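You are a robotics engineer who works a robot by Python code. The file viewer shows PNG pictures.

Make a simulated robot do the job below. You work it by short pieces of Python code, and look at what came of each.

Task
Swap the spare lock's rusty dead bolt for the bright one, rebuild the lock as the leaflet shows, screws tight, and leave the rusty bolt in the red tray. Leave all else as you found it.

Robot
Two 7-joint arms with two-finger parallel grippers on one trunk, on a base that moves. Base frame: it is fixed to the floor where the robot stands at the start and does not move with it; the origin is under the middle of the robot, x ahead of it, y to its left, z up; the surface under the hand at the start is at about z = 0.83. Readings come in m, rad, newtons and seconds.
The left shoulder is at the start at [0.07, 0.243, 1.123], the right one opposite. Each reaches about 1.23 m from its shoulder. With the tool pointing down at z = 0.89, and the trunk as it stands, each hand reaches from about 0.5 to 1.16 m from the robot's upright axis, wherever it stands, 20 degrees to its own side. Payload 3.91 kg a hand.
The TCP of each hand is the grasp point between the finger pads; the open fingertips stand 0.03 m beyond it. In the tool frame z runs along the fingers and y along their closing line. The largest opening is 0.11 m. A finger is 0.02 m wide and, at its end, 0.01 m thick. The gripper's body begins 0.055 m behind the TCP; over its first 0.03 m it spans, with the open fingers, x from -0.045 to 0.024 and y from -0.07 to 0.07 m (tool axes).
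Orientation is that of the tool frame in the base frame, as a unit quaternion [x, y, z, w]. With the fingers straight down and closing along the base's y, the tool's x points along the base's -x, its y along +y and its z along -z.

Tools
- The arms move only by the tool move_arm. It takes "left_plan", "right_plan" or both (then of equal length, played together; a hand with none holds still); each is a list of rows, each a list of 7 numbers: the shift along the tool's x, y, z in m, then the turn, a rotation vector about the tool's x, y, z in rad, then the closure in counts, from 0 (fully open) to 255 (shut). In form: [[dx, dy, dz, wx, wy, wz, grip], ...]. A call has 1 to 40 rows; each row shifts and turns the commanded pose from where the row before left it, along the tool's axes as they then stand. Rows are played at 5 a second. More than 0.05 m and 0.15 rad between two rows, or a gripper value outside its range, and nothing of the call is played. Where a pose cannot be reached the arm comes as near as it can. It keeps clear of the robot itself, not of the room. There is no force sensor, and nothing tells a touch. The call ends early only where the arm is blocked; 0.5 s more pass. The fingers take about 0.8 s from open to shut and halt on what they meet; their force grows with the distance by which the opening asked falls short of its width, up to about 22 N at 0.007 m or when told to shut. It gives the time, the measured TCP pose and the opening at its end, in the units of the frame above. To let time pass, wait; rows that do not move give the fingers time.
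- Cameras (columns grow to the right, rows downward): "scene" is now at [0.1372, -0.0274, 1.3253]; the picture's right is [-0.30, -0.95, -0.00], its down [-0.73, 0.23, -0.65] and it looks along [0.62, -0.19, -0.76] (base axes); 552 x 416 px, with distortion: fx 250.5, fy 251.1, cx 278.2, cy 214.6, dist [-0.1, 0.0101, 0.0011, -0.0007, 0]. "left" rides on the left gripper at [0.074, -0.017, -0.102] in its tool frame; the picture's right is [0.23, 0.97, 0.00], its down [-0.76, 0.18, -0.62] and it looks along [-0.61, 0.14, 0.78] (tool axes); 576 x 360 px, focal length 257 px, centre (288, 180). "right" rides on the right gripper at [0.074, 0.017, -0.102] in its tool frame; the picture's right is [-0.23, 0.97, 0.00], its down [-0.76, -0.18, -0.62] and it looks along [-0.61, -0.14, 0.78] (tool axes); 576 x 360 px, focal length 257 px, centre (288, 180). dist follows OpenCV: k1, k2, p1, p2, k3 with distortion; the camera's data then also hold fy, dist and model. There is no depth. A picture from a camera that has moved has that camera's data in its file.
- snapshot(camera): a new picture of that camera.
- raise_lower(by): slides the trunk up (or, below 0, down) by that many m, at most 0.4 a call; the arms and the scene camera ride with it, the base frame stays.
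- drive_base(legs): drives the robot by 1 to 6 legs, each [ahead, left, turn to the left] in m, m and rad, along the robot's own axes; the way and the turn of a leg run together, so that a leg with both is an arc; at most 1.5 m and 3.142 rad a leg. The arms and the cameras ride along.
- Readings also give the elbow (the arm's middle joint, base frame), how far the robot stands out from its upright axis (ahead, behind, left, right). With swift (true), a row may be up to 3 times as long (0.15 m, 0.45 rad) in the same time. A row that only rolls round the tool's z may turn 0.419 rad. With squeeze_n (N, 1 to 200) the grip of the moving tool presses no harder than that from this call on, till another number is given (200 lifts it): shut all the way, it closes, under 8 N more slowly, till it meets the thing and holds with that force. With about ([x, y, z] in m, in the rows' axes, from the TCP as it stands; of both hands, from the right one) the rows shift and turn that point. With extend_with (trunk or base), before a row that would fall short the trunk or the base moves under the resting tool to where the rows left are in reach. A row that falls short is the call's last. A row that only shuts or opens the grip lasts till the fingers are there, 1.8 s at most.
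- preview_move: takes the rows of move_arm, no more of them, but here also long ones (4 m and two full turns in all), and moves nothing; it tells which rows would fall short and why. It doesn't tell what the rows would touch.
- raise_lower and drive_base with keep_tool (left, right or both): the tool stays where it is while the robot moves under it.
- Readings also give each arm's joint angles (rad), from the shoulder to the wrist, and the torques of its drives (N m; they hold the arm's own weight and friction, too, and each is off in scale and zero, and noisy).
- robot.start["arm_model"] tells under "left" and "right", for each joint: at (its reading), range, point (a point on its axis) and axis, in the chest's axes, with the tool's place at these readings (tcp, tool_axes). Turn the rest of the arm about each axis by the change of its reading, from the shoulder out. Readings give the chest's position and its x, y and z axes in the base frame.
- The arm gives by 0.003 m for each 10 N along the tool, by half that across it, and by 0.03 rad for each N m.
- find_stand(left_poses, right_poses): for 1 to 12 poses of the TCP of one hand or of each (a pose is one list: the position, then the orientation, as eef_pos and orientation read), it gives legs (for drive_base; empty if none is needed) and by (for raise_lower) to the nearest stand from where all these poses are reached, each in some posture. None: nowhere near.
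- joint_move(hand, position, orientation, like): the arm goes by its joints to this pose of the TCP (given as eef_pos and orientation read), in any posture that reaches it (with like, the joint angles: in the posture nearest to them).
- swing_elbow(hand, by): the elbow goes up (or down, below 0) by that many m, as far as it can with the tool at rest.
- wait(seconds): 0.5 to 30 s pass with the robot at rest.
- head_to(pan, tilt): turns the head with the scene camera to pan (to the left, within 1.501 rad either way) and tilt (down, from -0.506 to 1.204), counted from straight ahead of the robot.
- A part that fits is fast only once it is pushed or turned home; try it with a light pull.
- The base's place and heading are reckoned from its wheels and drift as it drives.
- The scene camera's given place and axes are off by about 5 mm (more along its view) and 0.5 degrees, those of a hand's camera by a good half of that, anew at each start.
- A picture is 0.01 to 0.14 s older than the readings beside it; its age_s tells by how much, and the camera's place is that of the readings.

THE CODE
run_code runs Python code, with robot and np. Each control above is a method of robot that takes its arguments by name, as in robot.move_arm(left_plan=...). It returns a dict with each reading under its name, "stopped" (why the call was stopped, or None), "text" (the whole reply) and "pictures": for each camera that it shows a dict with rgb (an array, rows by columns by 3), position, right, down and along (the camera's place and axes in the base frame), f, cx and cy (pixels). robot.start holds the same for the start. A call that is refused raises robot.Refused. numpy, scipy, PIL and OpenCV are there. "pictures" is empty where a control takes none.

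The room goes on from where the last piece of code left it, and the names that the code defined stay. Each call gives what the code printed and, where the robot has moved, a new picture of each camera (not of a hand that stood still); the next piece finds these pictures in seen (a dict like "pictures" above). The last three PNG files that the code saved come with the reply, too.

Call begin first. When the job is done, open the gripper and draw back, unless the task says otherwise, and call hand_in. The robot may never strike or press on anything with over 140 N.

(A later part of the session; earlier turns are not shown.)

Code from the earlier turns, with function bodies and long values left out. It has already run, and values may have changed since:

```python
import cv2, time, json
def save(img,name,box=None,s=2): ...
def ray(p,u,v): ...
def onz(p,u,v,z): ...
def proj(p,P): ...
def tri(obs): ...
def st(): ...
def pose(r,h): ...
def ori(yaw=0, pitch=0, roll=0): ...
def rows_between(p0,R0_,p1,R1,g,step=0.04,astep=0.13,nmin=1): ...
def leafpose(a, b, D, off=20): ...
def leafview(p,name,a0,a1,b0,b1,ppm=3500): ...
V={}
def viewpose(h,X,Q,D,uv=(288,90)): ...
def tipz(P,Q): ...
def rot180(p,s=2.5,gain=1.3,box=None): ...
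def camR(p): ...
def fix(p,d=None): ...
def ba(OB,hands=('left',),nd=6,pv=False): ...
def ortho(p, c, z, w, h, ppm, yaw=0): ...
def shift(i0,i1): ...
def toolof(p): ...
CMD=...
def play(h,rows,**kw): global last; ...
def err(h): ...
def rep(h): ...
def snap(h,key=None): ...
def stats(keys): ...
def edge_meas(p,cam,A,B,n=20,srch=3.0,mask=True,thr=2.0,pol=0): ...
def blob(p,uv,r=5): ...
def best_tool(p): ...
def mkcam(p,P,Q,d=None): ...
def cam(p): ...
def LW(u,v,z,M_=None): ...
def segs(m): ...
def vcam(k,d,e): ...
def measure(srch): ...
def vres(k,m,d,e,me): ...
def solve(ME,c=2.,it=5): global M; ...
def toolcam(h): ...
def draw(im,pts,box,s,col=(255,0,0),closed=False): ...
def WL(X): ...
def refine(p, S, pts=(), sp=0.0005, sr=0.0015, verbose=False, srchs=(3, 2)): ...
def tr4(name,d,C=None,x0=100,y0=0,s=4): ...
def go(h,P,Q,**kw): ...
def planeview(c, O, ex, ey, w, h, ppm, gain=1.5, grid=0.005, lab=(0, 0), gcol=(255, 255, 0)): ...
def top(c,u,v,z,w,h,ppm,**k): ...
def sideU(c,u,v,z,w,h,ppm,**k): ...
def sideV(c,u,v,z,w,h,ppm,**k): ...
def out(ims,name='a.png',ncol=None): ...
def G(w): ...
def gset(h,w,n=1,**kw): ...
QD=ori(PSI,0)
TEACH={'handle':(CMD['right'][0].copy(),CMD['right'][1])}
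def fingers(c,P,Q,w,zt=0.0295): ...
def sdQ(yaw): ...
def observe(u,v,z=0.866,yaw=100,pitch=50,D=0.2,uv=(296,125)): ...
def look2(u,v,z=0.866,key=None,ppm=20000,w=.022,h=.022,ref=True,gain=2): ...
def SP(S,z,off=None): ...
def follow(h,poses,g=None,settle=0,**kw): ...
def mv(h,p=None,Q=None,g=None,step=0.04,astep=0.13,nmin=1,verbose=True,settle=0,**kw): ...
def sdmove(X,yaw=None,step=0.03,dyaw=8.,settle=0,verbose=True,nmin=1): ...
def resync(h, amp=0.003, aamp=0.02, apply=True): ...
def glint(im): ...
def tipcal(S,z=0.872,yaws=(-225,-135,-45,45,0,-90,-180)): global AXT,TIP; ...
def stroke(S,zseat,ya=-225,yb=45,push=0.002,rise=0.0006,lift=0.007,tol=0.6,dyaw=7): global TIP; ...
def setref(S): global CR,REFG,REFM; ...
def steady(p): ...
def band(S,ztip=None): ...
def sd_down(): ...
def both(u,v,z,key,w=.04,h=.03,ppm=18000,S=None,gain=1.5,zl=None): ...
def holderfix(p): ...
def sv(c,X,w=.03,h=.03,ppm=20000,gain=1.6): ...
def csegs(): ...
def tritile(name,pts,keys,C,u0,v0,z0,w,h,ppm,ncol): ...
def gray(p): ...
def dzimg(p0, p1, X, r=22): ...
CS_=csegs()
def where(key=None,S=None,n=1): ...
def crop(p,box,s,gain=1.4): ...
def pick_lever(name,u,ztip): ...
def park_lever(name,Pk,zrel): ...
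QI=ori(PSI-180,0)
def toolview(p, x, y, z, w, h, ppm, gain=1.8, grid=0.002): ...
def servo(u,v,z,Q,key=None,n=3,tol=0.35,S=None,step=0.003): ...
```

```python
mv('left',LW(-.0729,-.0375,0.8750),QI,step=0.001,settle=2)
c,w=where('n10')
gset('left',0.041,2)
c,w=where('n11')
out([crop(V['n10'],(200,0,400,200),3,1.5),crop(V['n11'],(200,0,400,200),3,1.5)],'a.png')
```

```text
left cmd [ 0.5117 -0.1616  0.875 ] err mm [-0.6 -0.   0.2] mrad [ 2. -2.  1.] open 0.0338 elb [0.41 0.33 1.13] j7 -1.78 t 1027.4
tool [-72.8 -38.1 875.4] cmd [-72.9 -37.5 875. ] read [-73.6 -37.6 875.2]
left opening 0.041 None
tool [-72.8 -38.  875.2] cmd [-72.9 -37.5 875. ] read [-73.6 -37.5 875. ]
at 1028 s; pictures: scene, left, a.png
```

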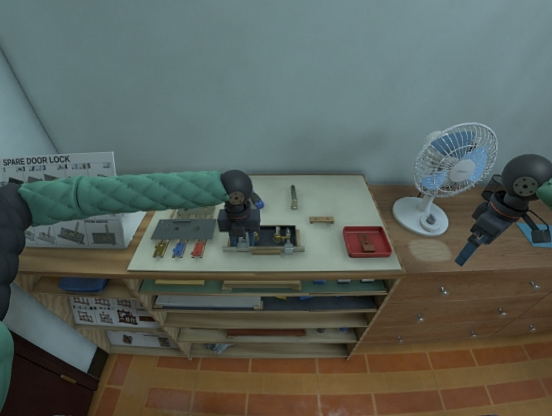

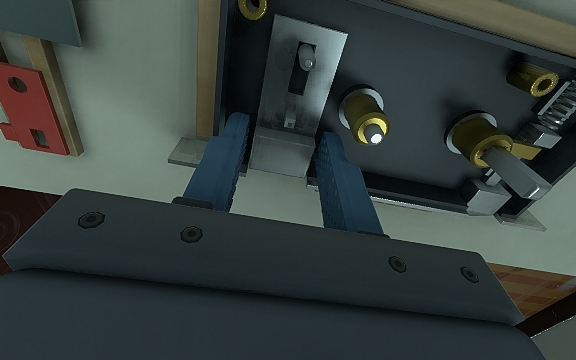

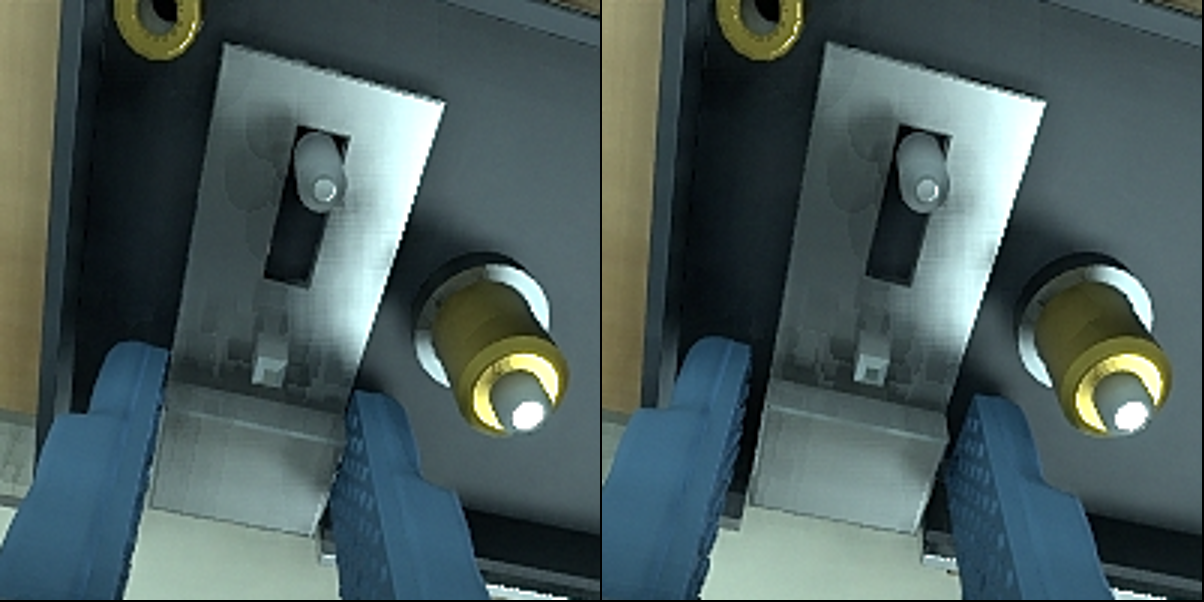

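```python
mv('left',LW(-.0729,-.0375,0.895),QI,step=0.004)
print([ (k,(WL(V[k]['cmd'][0])*1000).round(1)) for k in ['j1','u0','u1','u2','u3']])
mv('left',*V['u0']['cmd'],step=0.012,settle=2)
c,w=where('n12');c0=refine(V['u0'],CS_)
out([top(c0,-.055,-.038,.845,.06,.1,7000),top(c,-.055,-.038,.845,.06,.1,7000)],'a.png')
```

```text
left cmd [ 0.5117 -0.1616  0.895 ] err mm [ 0.2 -0.2 -0.2] mrad [ 2. -0.  1.] open 0.0410 elb [0.41 0.33 1.14] j7 -1.78 t 1029.6
[('j1', array([-14.1, -38.8, 936.6])), ('u0', array([-73. , -38.2, 896. ])), ('u1', array([-73. , -38.2, 876. ])), ('u2', array([-73. , -38.2, 876. ])), ('u3', array([-73. , -38.2, 881. ]))]
left cmd [ 0.5115 -0.1623  0.8959] err mm [ 0.2 -0.7  0.9] mrad [4. 4. 2.] open 0.0410 elb [0.39 0.32 1.07] j7 1.32 t 1035.3
tool [-73.2 -38.5 896.6] cmd [-73.1 -38.2 895.9] read [-72.8 -38.9 896.8]
at 1035 s; pictures: scene, left, a.png
```

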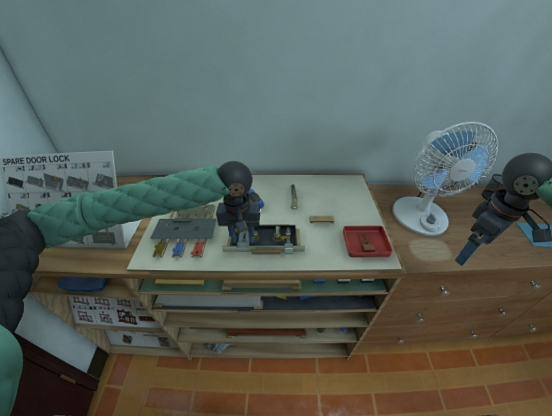

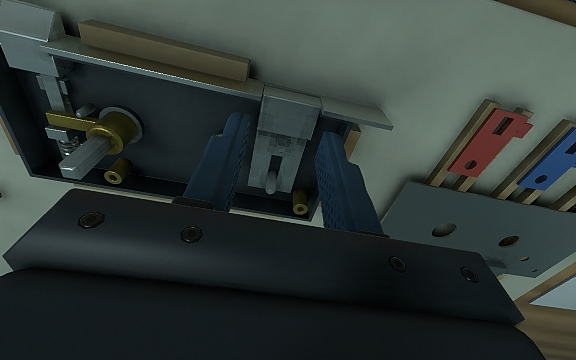

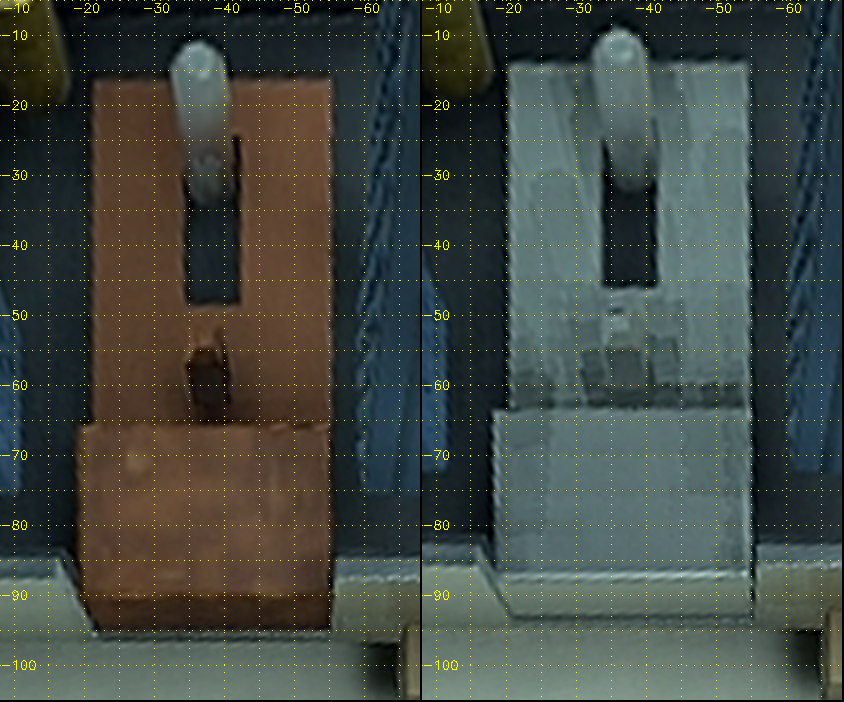

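```python
print((WL(c0['tool'][0])*1000).round(1),(WL(V['u0']['tcp'])*1000).round(1))
a=V['u0']['rgb'].astype(float);b=V['n12']['rgb'].astype(float)
ga=a.mean(2);gb=b.mean(2)
for nm,(x0,y0,x1,y1) in dict(latch=(0,0,140,180),block=(130,30,250,90),fp=(320,90,400,135),levers=(430,95,576,200),cover=(420,200,560,270)).items():
    s,_=cv2.phaseCorrelate(ga[y0:y1,x0:x1],gb[y0:y1,x0:x1],cv2.createHanningWindow((x1-x0,y1-y0),cv2.CV_64F));print(nm,np.round(s,2),round(_,2))
out([crop(V['u0'],(0,0,576,260),2,1.6),crop(V['n12'],(0,0,576,260),2,1.6)],'a.png',1)
```

```text
[-75.9 -37.5 895.5] [-74.5 -37.7 894.3]
latch [ 2.08 -2.01] 0.99
block [-1.22 -3.22] 0.35
fp [ 1.57 -0.44] 0.69
levers [ 1.01 -1.26] 0.97
cover [ 0.27 -0.92] 0.95
at 1035 s; pictures: a.png
```

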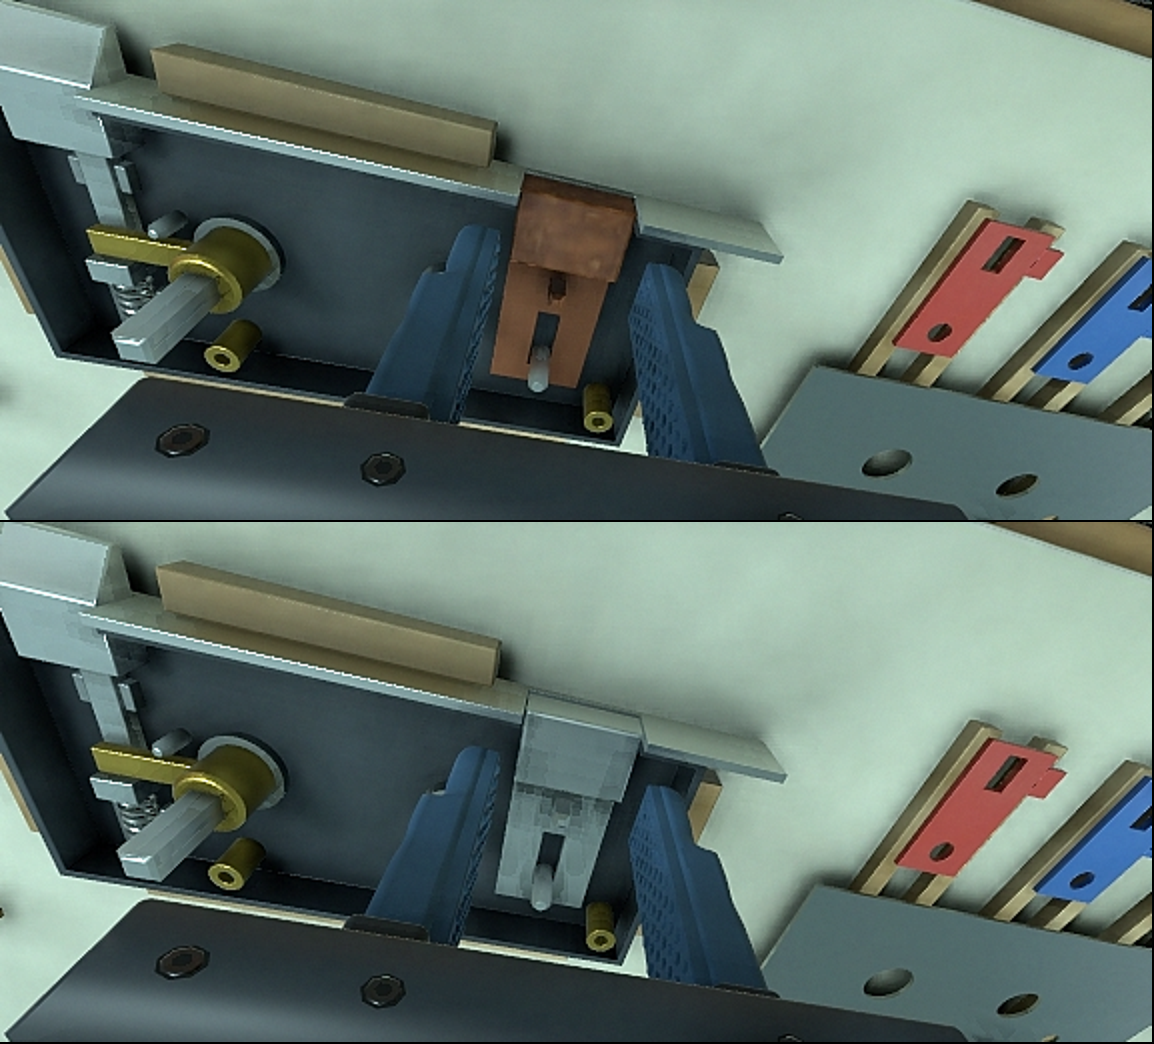

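```python
go('left',LW(-.073,-.038,0.94),QD,step=0.015)
resync('left')
go('left',LW(-.014,-.0388,0.9366),QD,settle=2);c,w=where('j2');cj=refine(V['j1'],CS_)
print(V['j1']['cmd'][1].as_quat(),QD.as_quat())
out([top(cj,-.05,-.05,.845,.09,.1,6000),top(c,-.05,-.05,.845,.09,.1,6000)],'a.png')
for k in['yel','yel_park','blue','blue_park','red','red_park']:print(k,(WL(TEACH[k][0])*1000).round(1))
go('left',LW(-.0795,.2205,0.93),QD,g=G(0.038),step=0.035,settle=2)
snap('left','y0')
```

```text
left cmd [ 0.5116 -0.1621  0.94  ] err mm [0.7 0.1 1.7] mrad [ 4. -0. -0.] open 0.0410 elb [0.4  0.33 1.09] j7 1.33 t 1036.4
left resync [ 0.4 -0.9  0.3 -0.4  0.3 -0.4] sd [0.8 0.6 0.9 3.3 2.  1.4]
left cmd [ 0.5702 -0.1683  0.9366] err mm [-0.5  0.7  0.3] mrad [-2.  4. -0.] open 0.0410 elb [0.41 0.31 1.09] j7 1.24 t 1043.8
tool [-14.1 -38.  937.2] cmd [-14.  -38.8 936.6] read [-14.6 -38.2 936.9]
[-0.1557 -0.9692 -0.0304  0.1884] [0.0458 0.999  0.     0.    ]
yel [-34.5 -34.4 876.4]
yel_park [-79.5 220.5 877.8]
blue [-46.  -34.8 879.6]
blue_park [-91.  160.5 877.7]
red [-56.  -34.5 883. ]
red_park [-101.   100.5  877.8]
left cmd [0.5288 0.096  0.93  ] err mm [1.5 0.9 1.6] mrad [-2.  4. -4.] open 0.0379 elb [0.22 0.5  1.14] j7 0.91 t 1046.0
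at 1046 s; pictures: scene, left, a.png
```

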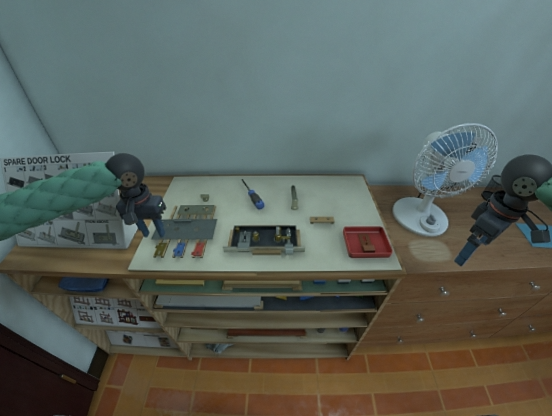

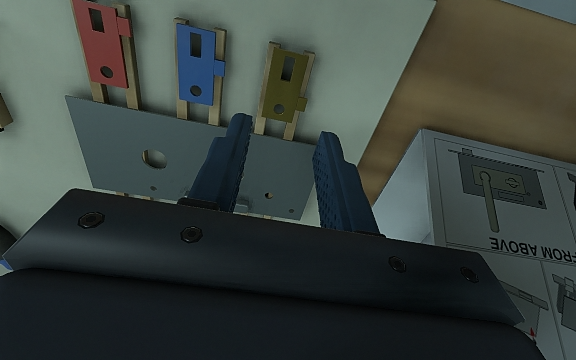

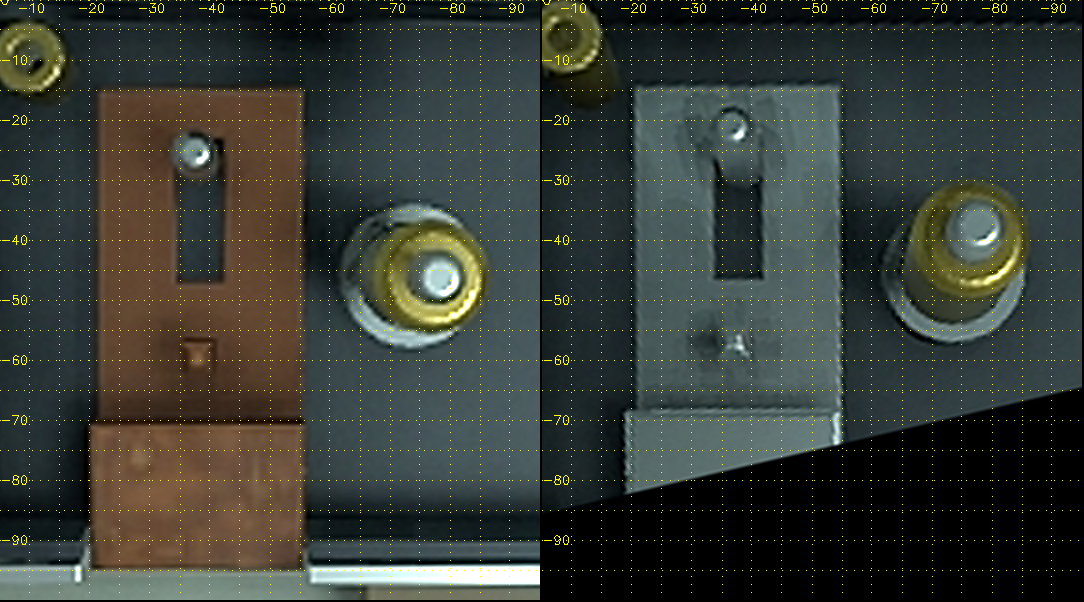

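```python
go('left',LW(-.0795,.2205,0.888),QD,step=0.012,settle=1);snap('left','y1')
go('left',LW(-.0795,.2205,0.8778),QD,step=0.002,settle=2);snap('left','y2')
out([crop(V[k],(225,70,345,205),3,1.6) for k in['yel6','yel7','y2']],'a.png')
```

```text
left cmd [0.5287 0.0959 0.888 ] err mm [-0.4 -0.2  0.4] mrad [-2.  4. -4.] open 0.0379 elb [0.22 0.5  1.13] j7 0.91 t 1047.1
left cmd [0.5287 0.0959 0.8778] err mm [-0.1 -0.1  0.2] mrad [-2.  4. -4.] open 0.0379 elb [0.23 0.5  1.13] j7 0.91 t 1048.8
at 1049 s; pictures: scene, left, a.png
```

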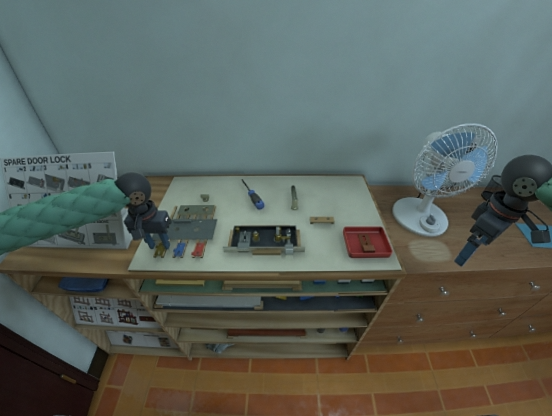

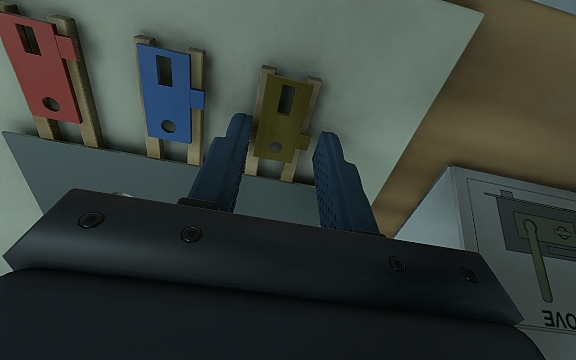

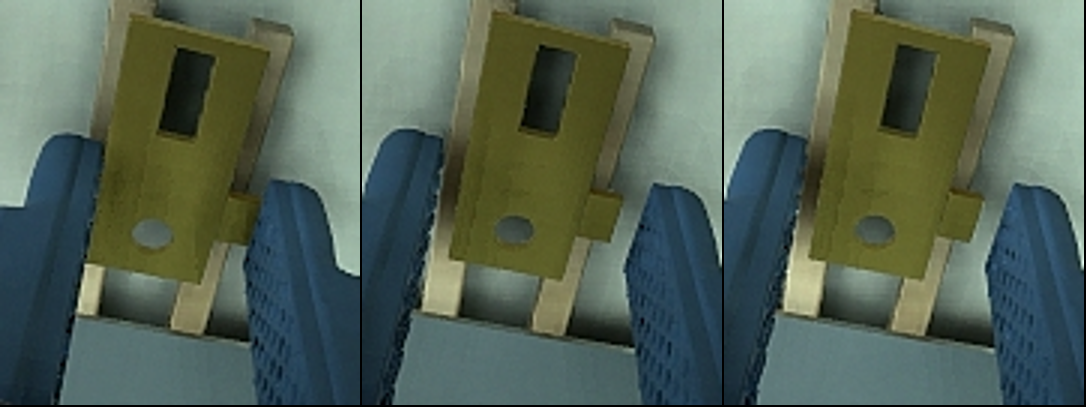

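```python
mv('left',LW(-.0795,.2205,0.8775),QD,step=0.002,settle=1)
gset('left',None,3);snap('left','y3')
mv('left',CMD['left'][0]+[0,0,0.005],step=0.001,settle=1);snap('left','y4')
mv('left',CMD['left'][0]+[0,0,0.02],step=0.004,settle=1);snap('left','y5')
out([crop(V[k],(225,70,345,205),3,1.6) for k in['yel5','y3','y4','y5']],'a.png')
```

```text
left cmd [0.5287 0.0959 0.8775] err mm [-0.   1.  -0.9] mrad [-2.  4. -4.] open 0.0379 elb [0.22 0.5  1.13] j7 0.90 t 1049.3
left opening 0.03 None
left cmd [0.5287 0.0959 0.8825] err mm [-0.8  1.6 -0.8] mrad [-2.  4. -4.] open 0.0300 elb [0.22 0.5  1.13] j7 0.91 t 1052.0
left cmd [0.5287 0.0959 0.9025] err mm [-0.9 -0.2 -0.2] mrad [-0.  6. -4.] open 0.0300 elb [0.22 0.5  1.14] j7 0.91 t 1053.3
at 1053 s; pictures: scene, left, a.png
```

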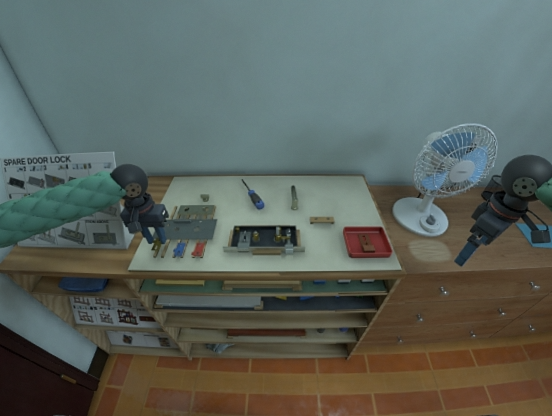

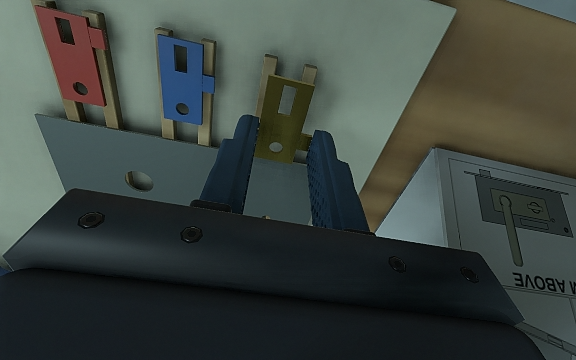

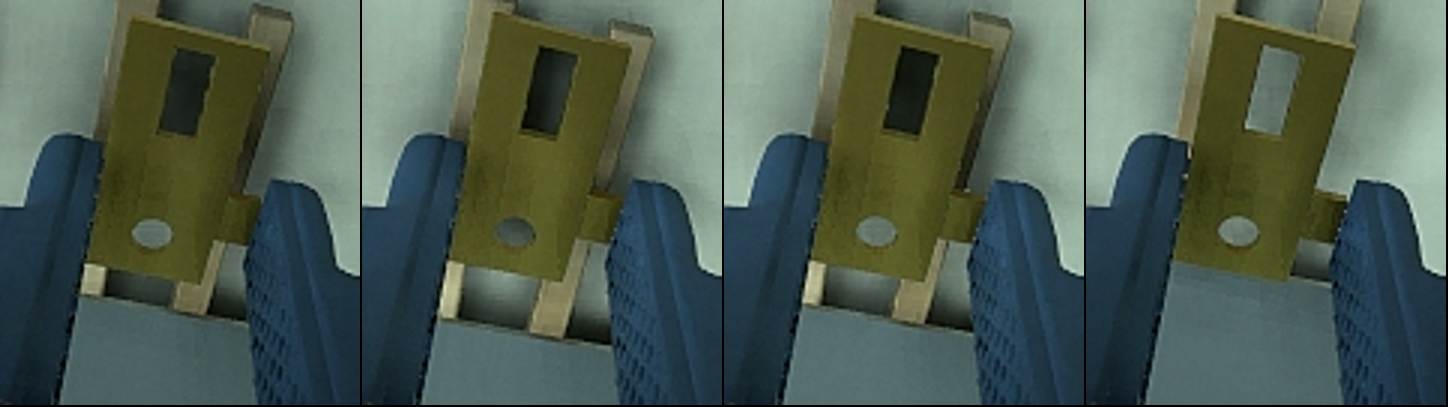

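```python
go('left',LW(-.0795,.2205,0.93),QD,step=0.012)
go('left',LW(-.0345,-.0345,0.93),QD,step=0.03)
go('left',LW(-.0345,-.0345,0.90),QD,step=0.01,settle=1)
servo.off=np.zeros(3)
c=servo(-.0345,-.0345,0.8955,QD,'y6')
for k in ['yel1','yel2','yel3','yel4']:
    print(k,(WL(refine(V[k],CS_)['tool'][0])*1000).round(1))
out([crop(V[k],(225,60,345,195),4,1.9) for k in['yel4','y6']],'a.png')
out([toolview(V[k],0.005,0,0.028,.045,.065,9000) for k in['yel4','y6']],'b.png')
```

```text
left cmd [0.5288 0.096  0.93  ] err mm [-0.8  0.4  0.4] mrad [-2.  4. -4.] open 0.0300 elb [0.22 0.5  1.14] j7 0.91 t 1054.3
left cmd [ 0.5502 -0.1621  0.93  ] err mm [-0.2  1.  -1.7] mrad [ 4.  4. -0.] open 0.0300 elb [0.4  0.32 1.08] j7 1.26 t 1056.6
left cmd [ 0.5503 -0.1622  0.9   ] err mm [-0.7  0.3 -1.3] mrad [-0.  4. -0.] open 0.0300 elb [0.39 0.32 1.07] j7 1.25 t 1057.5
tool [-35.  -34.  894.9] cmd [-34.5 -34.5 895.5] read [-34.3 -33.9 894.3]
tool [-35.  -33.9 894.9] cmd [-34.2 -34.9 895.5] read [-34.3 -33.9 894.4]
tool [-34.1 -34.8 894.7] cmd [-33.8 -35.3 895.5] read [-33.5 -34.7 895.2]
yel1 [-34.2 -34.4 876.2]
yel2 [-34.3 -34.3 876. ]
yel3 [-34.7 -34.8 879.7]
yel4 [-34.5 -34.4 896. ]
at 1060 s; pictures: scene, left, a.png, b.png
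```

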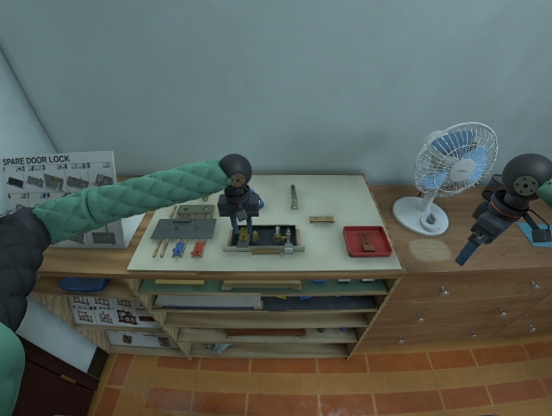

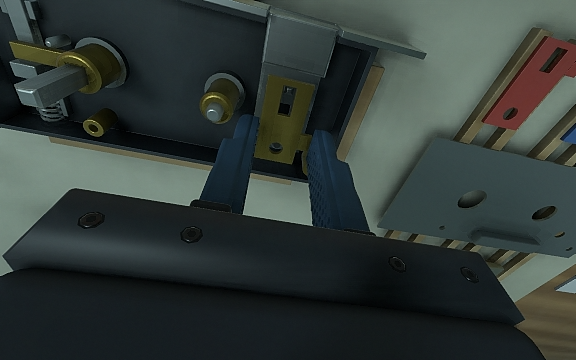

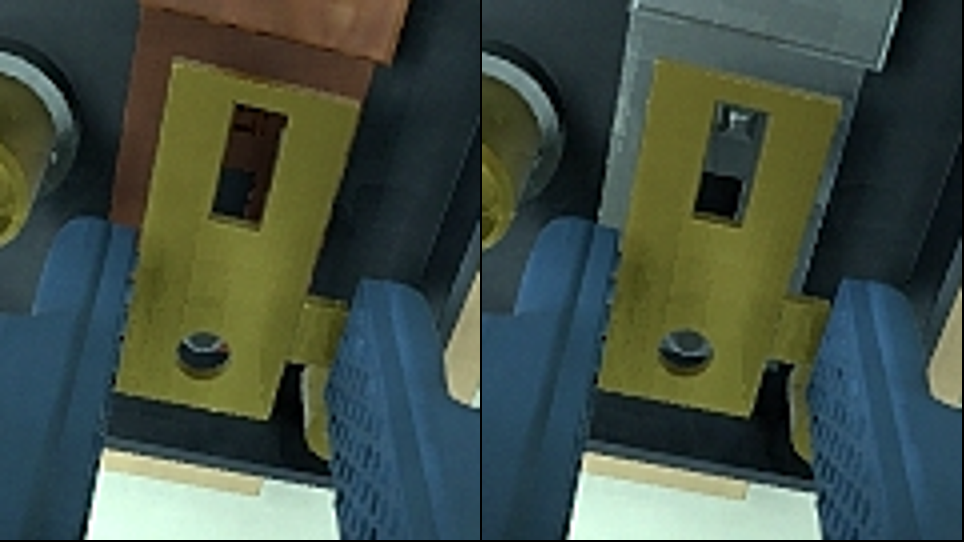

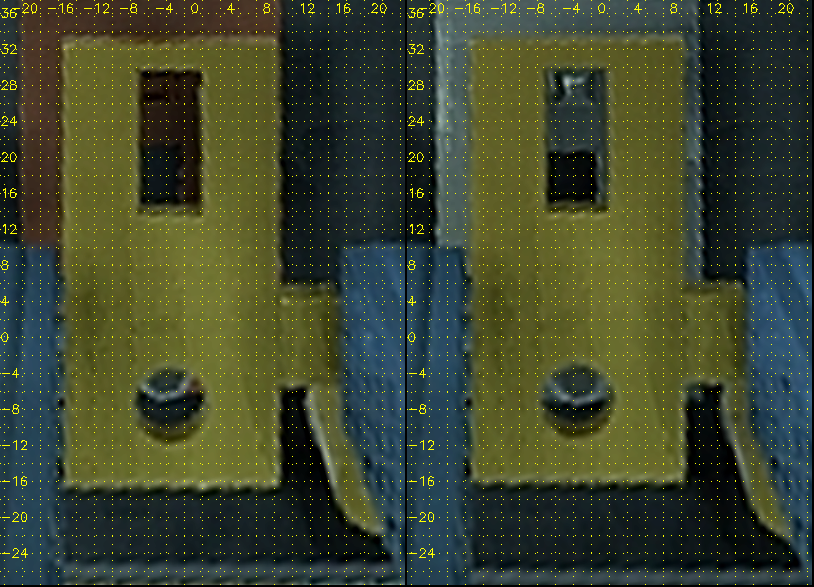

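```python
mv('left',LW(-.0341,-.0350,0.889),QD,step=0.001,settle=2);c,w=where('y7')
out([crop(V[k],(225,60,345,195),4,1.9) for k in['y6','y7']],'a.png')
```

```text
left cmd [ 0.5507 -0.1627  0.889 ] err mm [ 0.9  0.2 -0.6] mrad [ 2.  4. -0.] open 0.0300 elb [0.4  0.32 1.06] j7 1.25 t 1061.7
tool [-34.  -34.9 888.5] cmd [-34.1 -35.  889. ] read [-33.1 -34.7 888.4]
at 1062 s; pictures: scene, left, a.png
```

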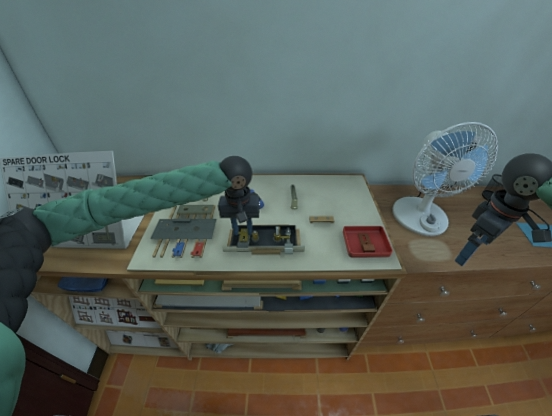

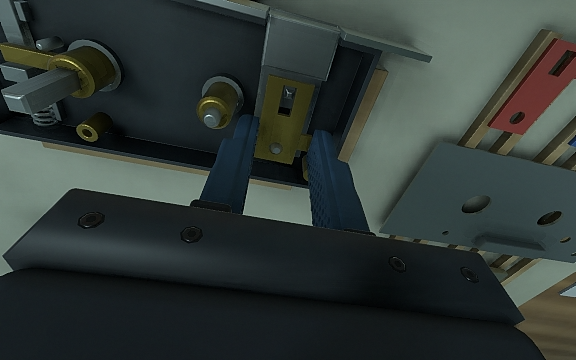

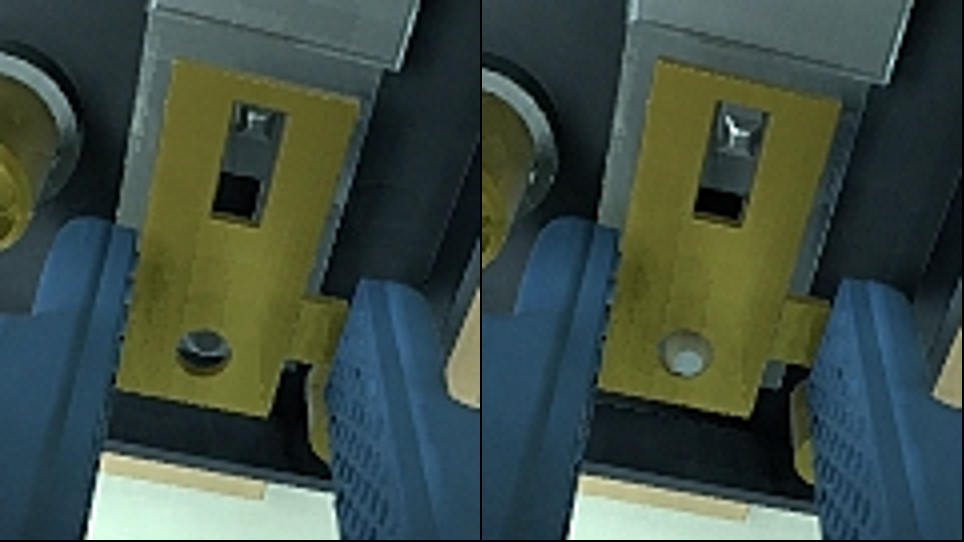

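```python
mv('left',LW(-.0343,-.0348,0.883),QD,step=0.001,settle=1);c,w=where('y8')
mv('left',LW(-.0343,-.0348,0.8785),QD,step=0.001,settle=2);c,w=where('y9')
out([crop(V[k],(225,60,345,195),4,1.9) for k in['y8','y9']],'a.png')
```

```text
left cmd [ 0.5505 -0.1625  0.883 ] err mm [ 0.1  1.1 -1.2] mrad [-0.  4. -0.] open 0.0300 elb [0.4  0.32 1.06] j7 1.24 t 1063.3
tool [-34.3 -34.5 882.6] cmd [-34.3 -34.8 883. ] read [-34.2 -33.7 881.8]
left cmd [ 0.5505 -0.1625  0.8785] err mm [-0.3  0.7  0.3] mrad [-0.  4. -0.] open 0.0300 elb [0.39 0.32 1.06] j7 1.24 t 1064.8
tool [-34.9 -34.  878.2] cmd [-34.3 -34.8 878.5] read [-34.6 -34.2 878.8]
at 1065 s; pictures: scene, left, a.png
```

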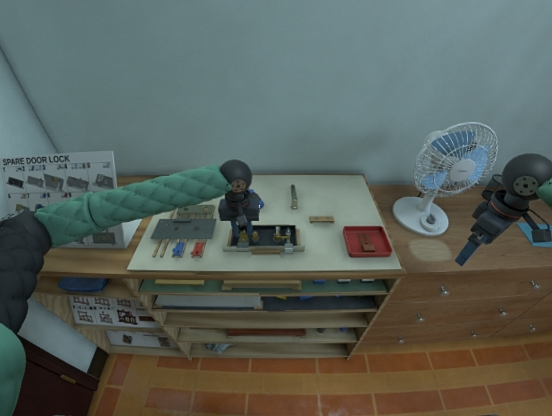

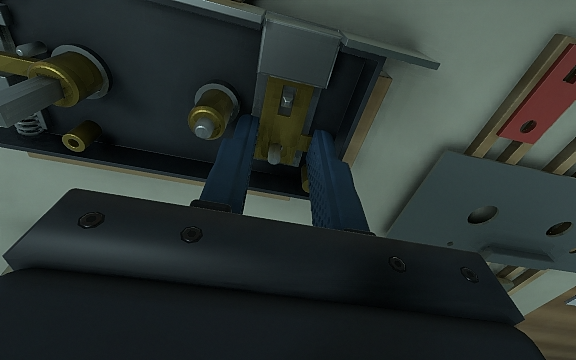

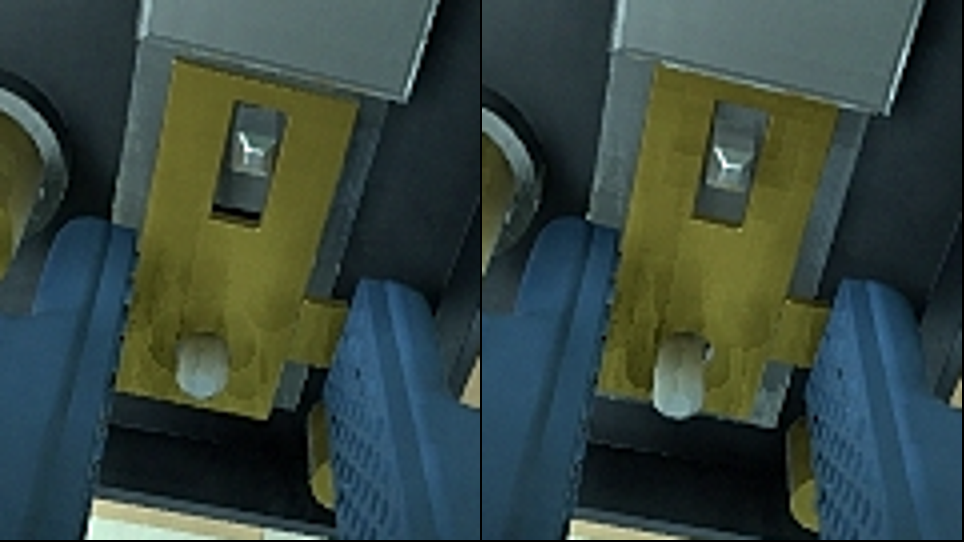

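```python
mv('left',LW(-.0342,-.0350,0.8765),QD,step=0.001,settle=2);c,w=where('y10')
gset('left',0.0352,2);snap('left','y11')
mv('left',CMD['left'][0]+[0,0,0.014],step=0.003,settle=1);snap('left','y12')
out([crop(V[k],(225,60,345,195),3,1.9) for k in['yel1','y10','y11','y12']],'a.png')
go('left',np.r_[CMD['left'][0][:2],0.93],QD,step=0.012)
go('left',LW(-.091,.1605,0.93),QD,g=G(0.038),step=0.035)
go('left',LW(-.091,.1605,0.888),QD,step=0.012,settle=1);snap('left','b1')
go('left',LW(-.091,.1605,0.8778),QD,step=0.002,settle=2);snap('left','b2')
out([crop(V[k],(225,70,345,205),3,1.6) for k in['blue6','blue7','b2']],'b.png')
```

```text
left cmd [ 0.5506 -0.1627  0.8765] err mm [-0.8  0.8  1. ] mrad [-0.  4. -0.] open 0.0300 elb [0.39 0.32 1.06] j7 1.24 t 1065.7
tool [-34.8 -34.5 876.6] cmd [-34.2 -35.  876.5] read [-35.  -34.3 877.5]
left opening 0.0352 None
left cmd [ 0.5506 -0.1627  0.8905] err mm [-0.2  1.6 -1.4] mrad [ 1. -2. -2.] open 0.0352 elb [0.39 0.32 1.07] j7 1.25 t 1067.8
left cmd [ 0.5506 -0.1627  0.93  ] err mm [ 0.   0.5 -0.9] mrad [ 1. -2. -2.] open 0.0352 elb [0.4  0.32 1.08] j7 1.26 t 1069.0
left cmd [0.5118 0.0373 0.93  ] err mm [-1.6  0.5  0.5] mrad [ 1. -2. -4.] open 0.0382 elb [0.26 0.48 1.13] j7 1.04 t 1070.7
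left cmd [0.5118 0.0372 0.888 ] err mm [-1.8  0.9  0.1] mrad [ 3. -2. -2.] open 0.0382 elb [0.26 0.47 1.11] j7 1.03 t 1071.8
left cmd [0.5118 0.0372 0.8778] err mm [ 0.7 -0.5 -0.4] mrad [ 3. -2. -2.] open 0.0382 elb [0.26 0.47 1.11] j7 1.03 t 1073.4
at 1073 s; pictures: scene, left, a.png, b.png
```

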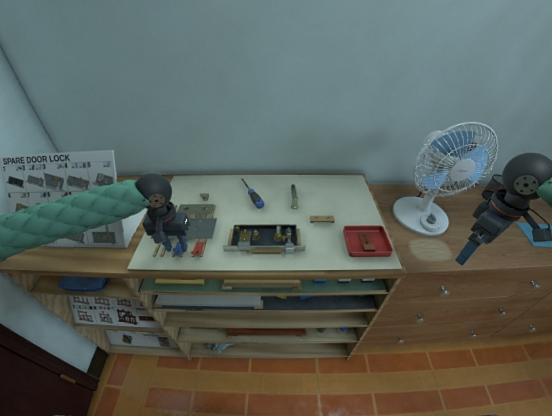

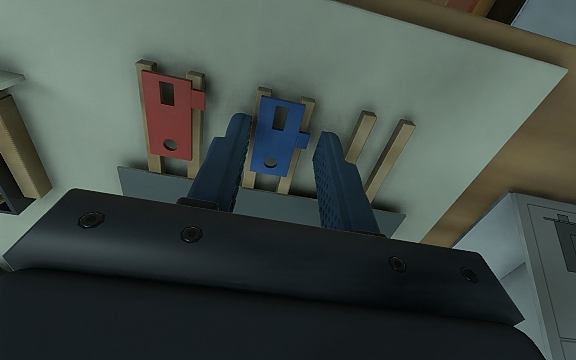

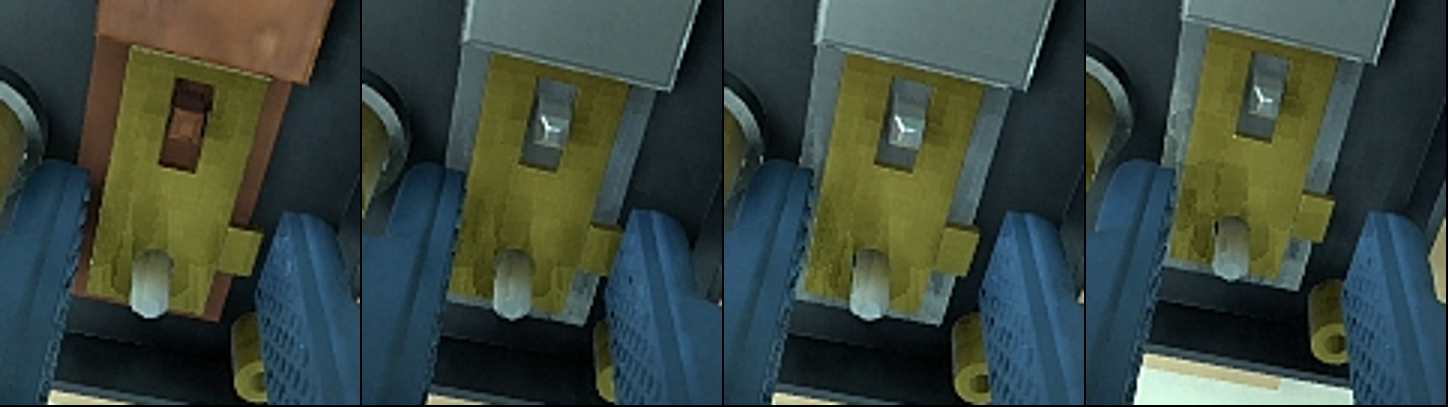

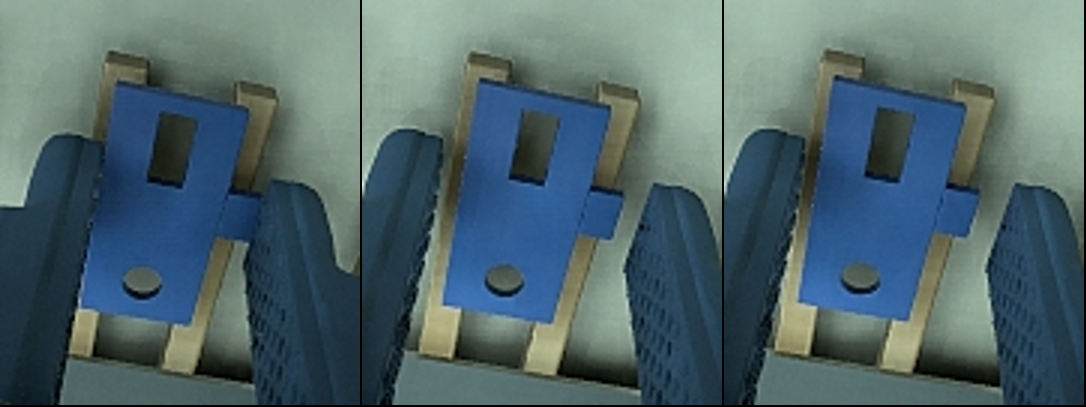

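```python
mv('left',LW(-.0913,.1595,0.8775),QD,step=0.002,settle=2)
gset('left',None,3);snap('left','b3')
mv('left',CMD['left'][0]+[0,0,0.005],step=0.001,settle=1);snap('left','b4')
mv('left',CMD['left'][0]+[0,0,0.02],step=0.004,settle=1);snap('left','b5')
out([crop(V[k],(225,70,345,205),3,1.6) for k in['blue5','b3','b4','b5']],'a.png')
```

```text
left cmd [0.5114 0.0362 0.8775] err mm [ 0.4  0.8 -1.4] mrad [ 3. -2. -2.] open 0.0382 elb [0.26 0.47 1.11] j7 1.03 t 1074.1
left opening 0.0302 None
left cmd [0.5114 0.0362 0.8825] err mm [-0.7  1.5 -0.1] mrad [ 3. -2. -2.] open 0.0302 elb [0.26 0.47 1.11] j7 1.03 t 1076.4
left cmd [0.5114 0.0362 0.9025] err mm [-1.2  0.3  1.4] mrad [ 3. -2. -2.] open 0.0302 elb [0.26 0.47 1.12] j7 1.04 t 1077.8
at 1078 s; pictures: scene, left, a.png
```

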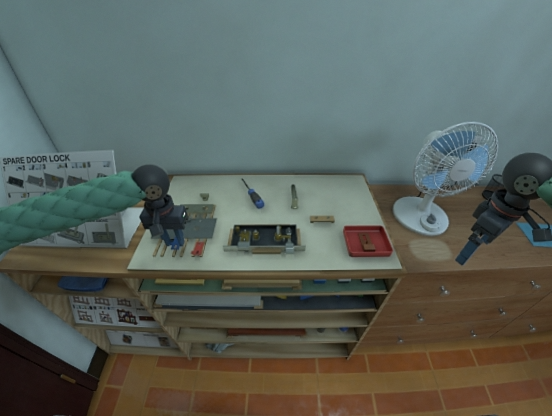

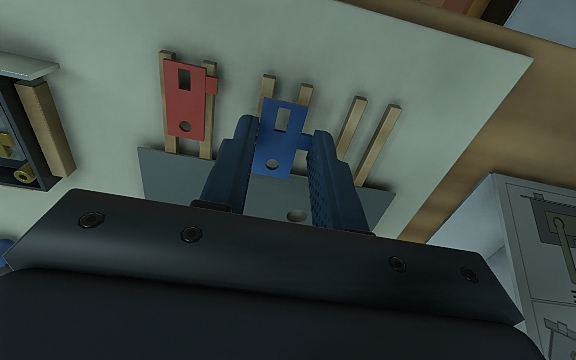

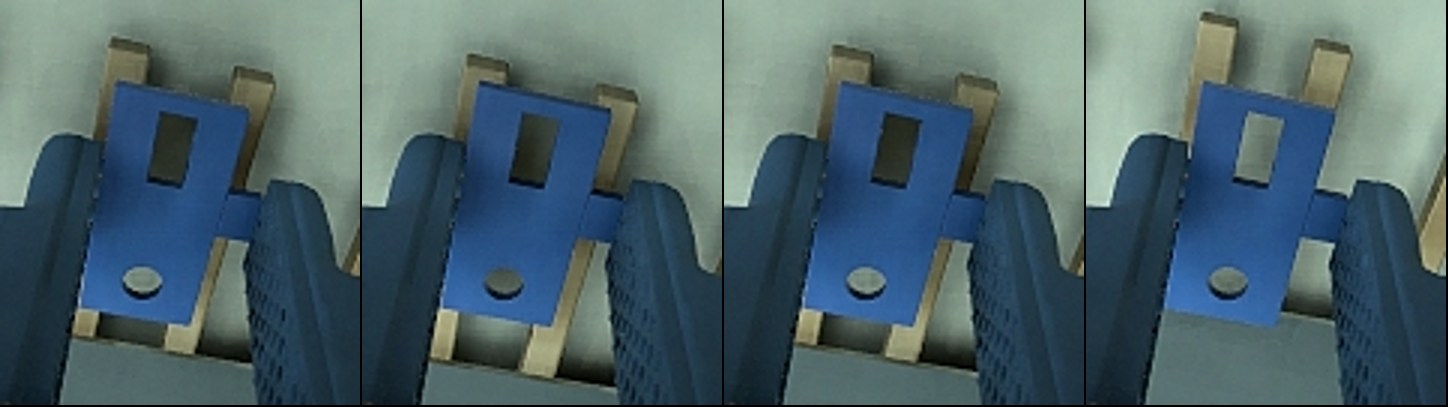

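```python
go('left',LW(-.0913,.1595,0.93),QD,step=0.012)
go('left',LW(-.046,-.035,0.93),QD,step=0.03)
go('left',LW(-.046,-.035,0.90),QD,step=0.01,settle=1)
servo.off=np.array([0.0003,-0.0005,0])
for k in ['blue1','blue2','blue3','blue4']:
    print(k,(WL(refine(V[k],CS_)['tool'][0])*1000).round(1))
c=servo(-.0461,-.0346,0.8965,QD,'b6')
out([crop(V[k],(225,70,345,205),4,1.9) for k in['blue4','b6']],'a.png')
out([toolview(V[k],-0.005,0,0.028,.045,.065,9000) for k in['blue4','b6']],'b.png')
```

```text
left cmd [0.5114 0.0363 0.93  ] err mm [-1.   1.1  1.4] mrad [ 3. -2. -2.] open 0.0302 elb [0.26 0.48 1.13] j7 1.04 t 1078.8
left cmd [ 0.5387 -0.1615  0.93  ] err mm [-1.2 -0.4 -1.3] mrad [ 6.  1. -2.] open 0.0302 elb [0.4  0.32 1.08] j7 1.28 t 1080.7
left cmd [ 0.5388 -0.1616  0.9   ] err mm [ 0.1 -0.1 -1.2] mrad [ 4.  2. -2.] open 0.0302 elb [0.39 0.32 1.07] j7 1.27 t 1081.6
blue1 [-45.1 -34.5 879.1]
blue2 [-45.6 -35.3 879.2]
blue3 [-45.6 -34.9 883.2]
blue4 [-46.  -35.4 899.4]
tool [-46.4 -34.1 896. ] cmd [-45.8 -35.1 896.5] read [-45.5 -34.9 895.9]
tool [-46.5 -34.  896. ] cmd [-45.6 -35.5 896.5] read [-45.5 -35.  895.9]
tool [-45.3 -35.  896.5] cmd [-45.3 -35.9 896.5] read [-44.5 -36.7 895.4]
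at 1084 s; pictures: scene, left, a.png, b.png
```

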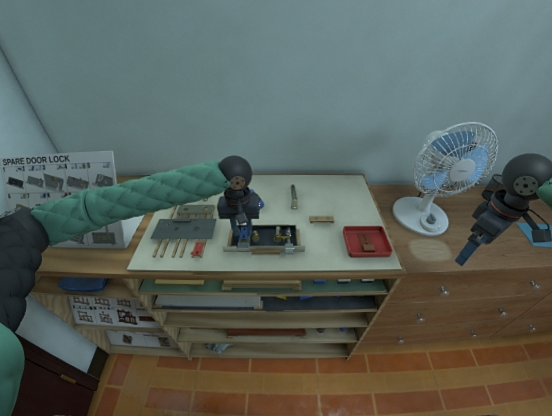

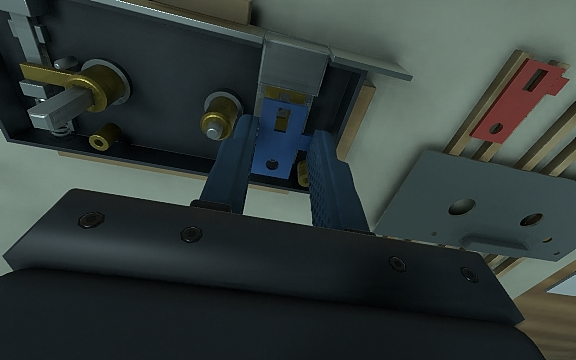

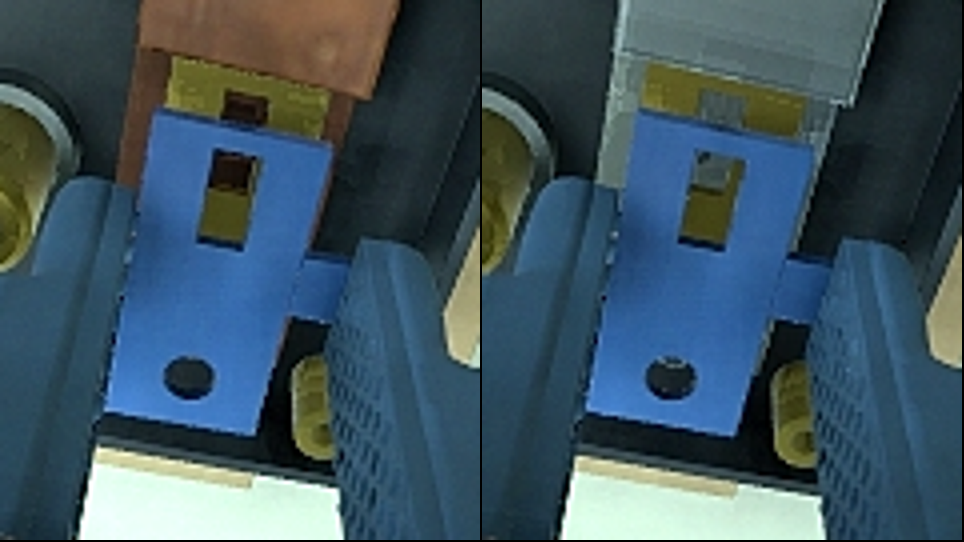

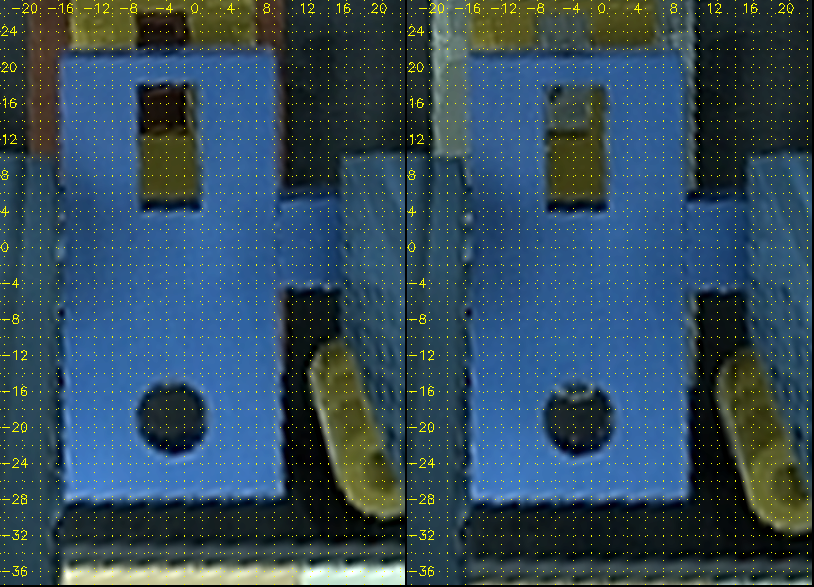

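```python
mv('left',LW(-.0456,-.0355,0.889),QD,step=0.001,settle=2);c,w=where('b7')
out([crop(V[k],(225,70,345,205),4,1.9) for k in['b6','b7']],'a.png')
```

```text
left cmd [ 0.5392 -0.1622  0.889 ] err mm [-0.4  0.4  0. ] mrad [ 4. -0. -2.] open 0.0302 elb [0.39 0.32 1.06] j7 1.26 t 1086.1
tool [-46.1 -34.2 888.7] cmd [-45.6 -35.5 889. ] read [-45.9 -35.2 889. ]
at 1086 s; pictures: scene, left, a.png
```

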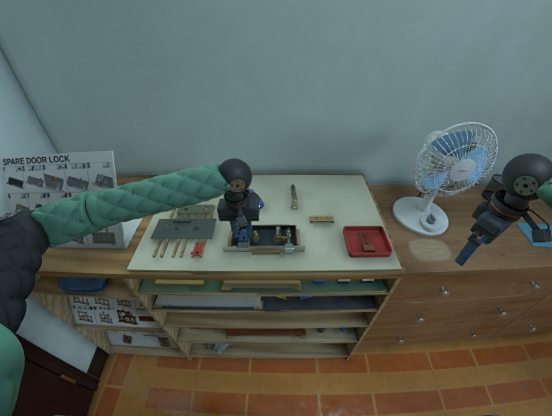

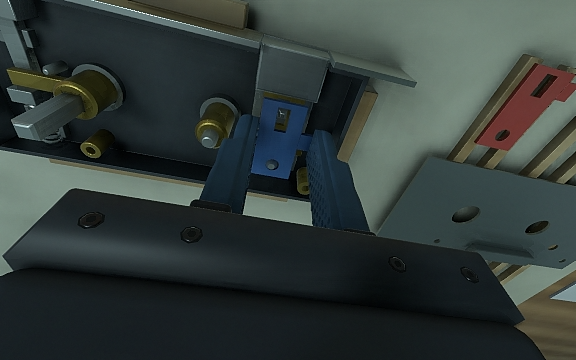

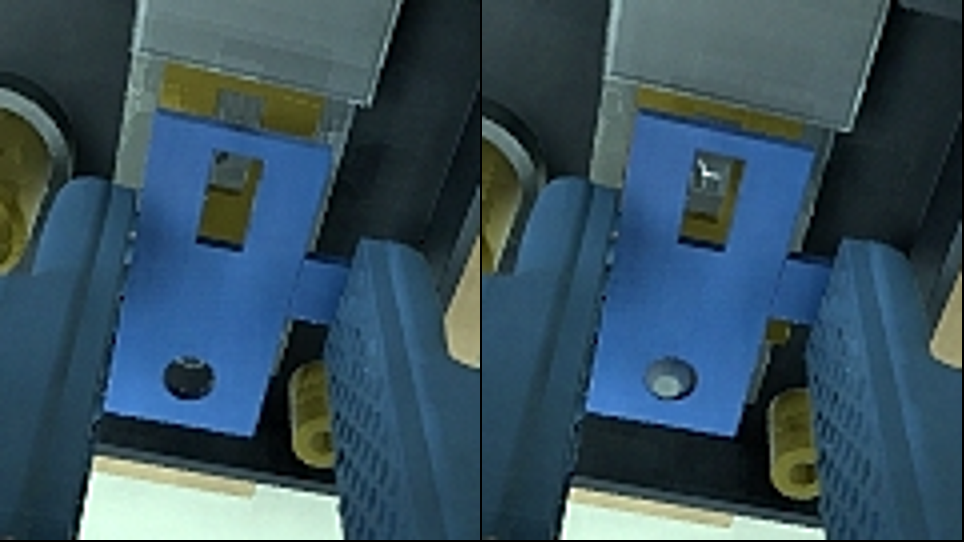

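```python
mv('left',LW(-.0456,-.0358,0.883),QD,step=0.001,settle=2);c,w=where('b8')
mv('left',LW(-.0456,-.0358,0.8798),QD,step=0.001,settle=2);c,w=where('b9')
out([crop(V[k],(225,70,345,205),4,1.9) for k in['b8','b9','blue2']],'a.png')
```

```text
left cmd [ 0.5391 -0.1625  0.883 ] err mm [-0.5  1.7 -1.8] mrad [ 4. -0. -2.] open 0.0302 elb [0.4  0.32 1.07] j7 1.26 t 1087.8
tool [-46.1 -34.2 882.6] cmd [-45.6 -35.8 883. ] read [-46.2 -34.2 881.2]
left cmd [ 0.5391 -0.1625  0.8798] err mm [-0.  -0.5 -0.9] mrad [ 4. -0. -2.] open 0.0302 elb [0.39 0.32 1.06] j7 1.27 t 1089.1
tool [-45.8 -34.9 879.2] cmd [-45.6 -35.8 879.8] read [-45.5 -36.4 878.9]
at 1089 s; pictures: scene, left, a.png
```

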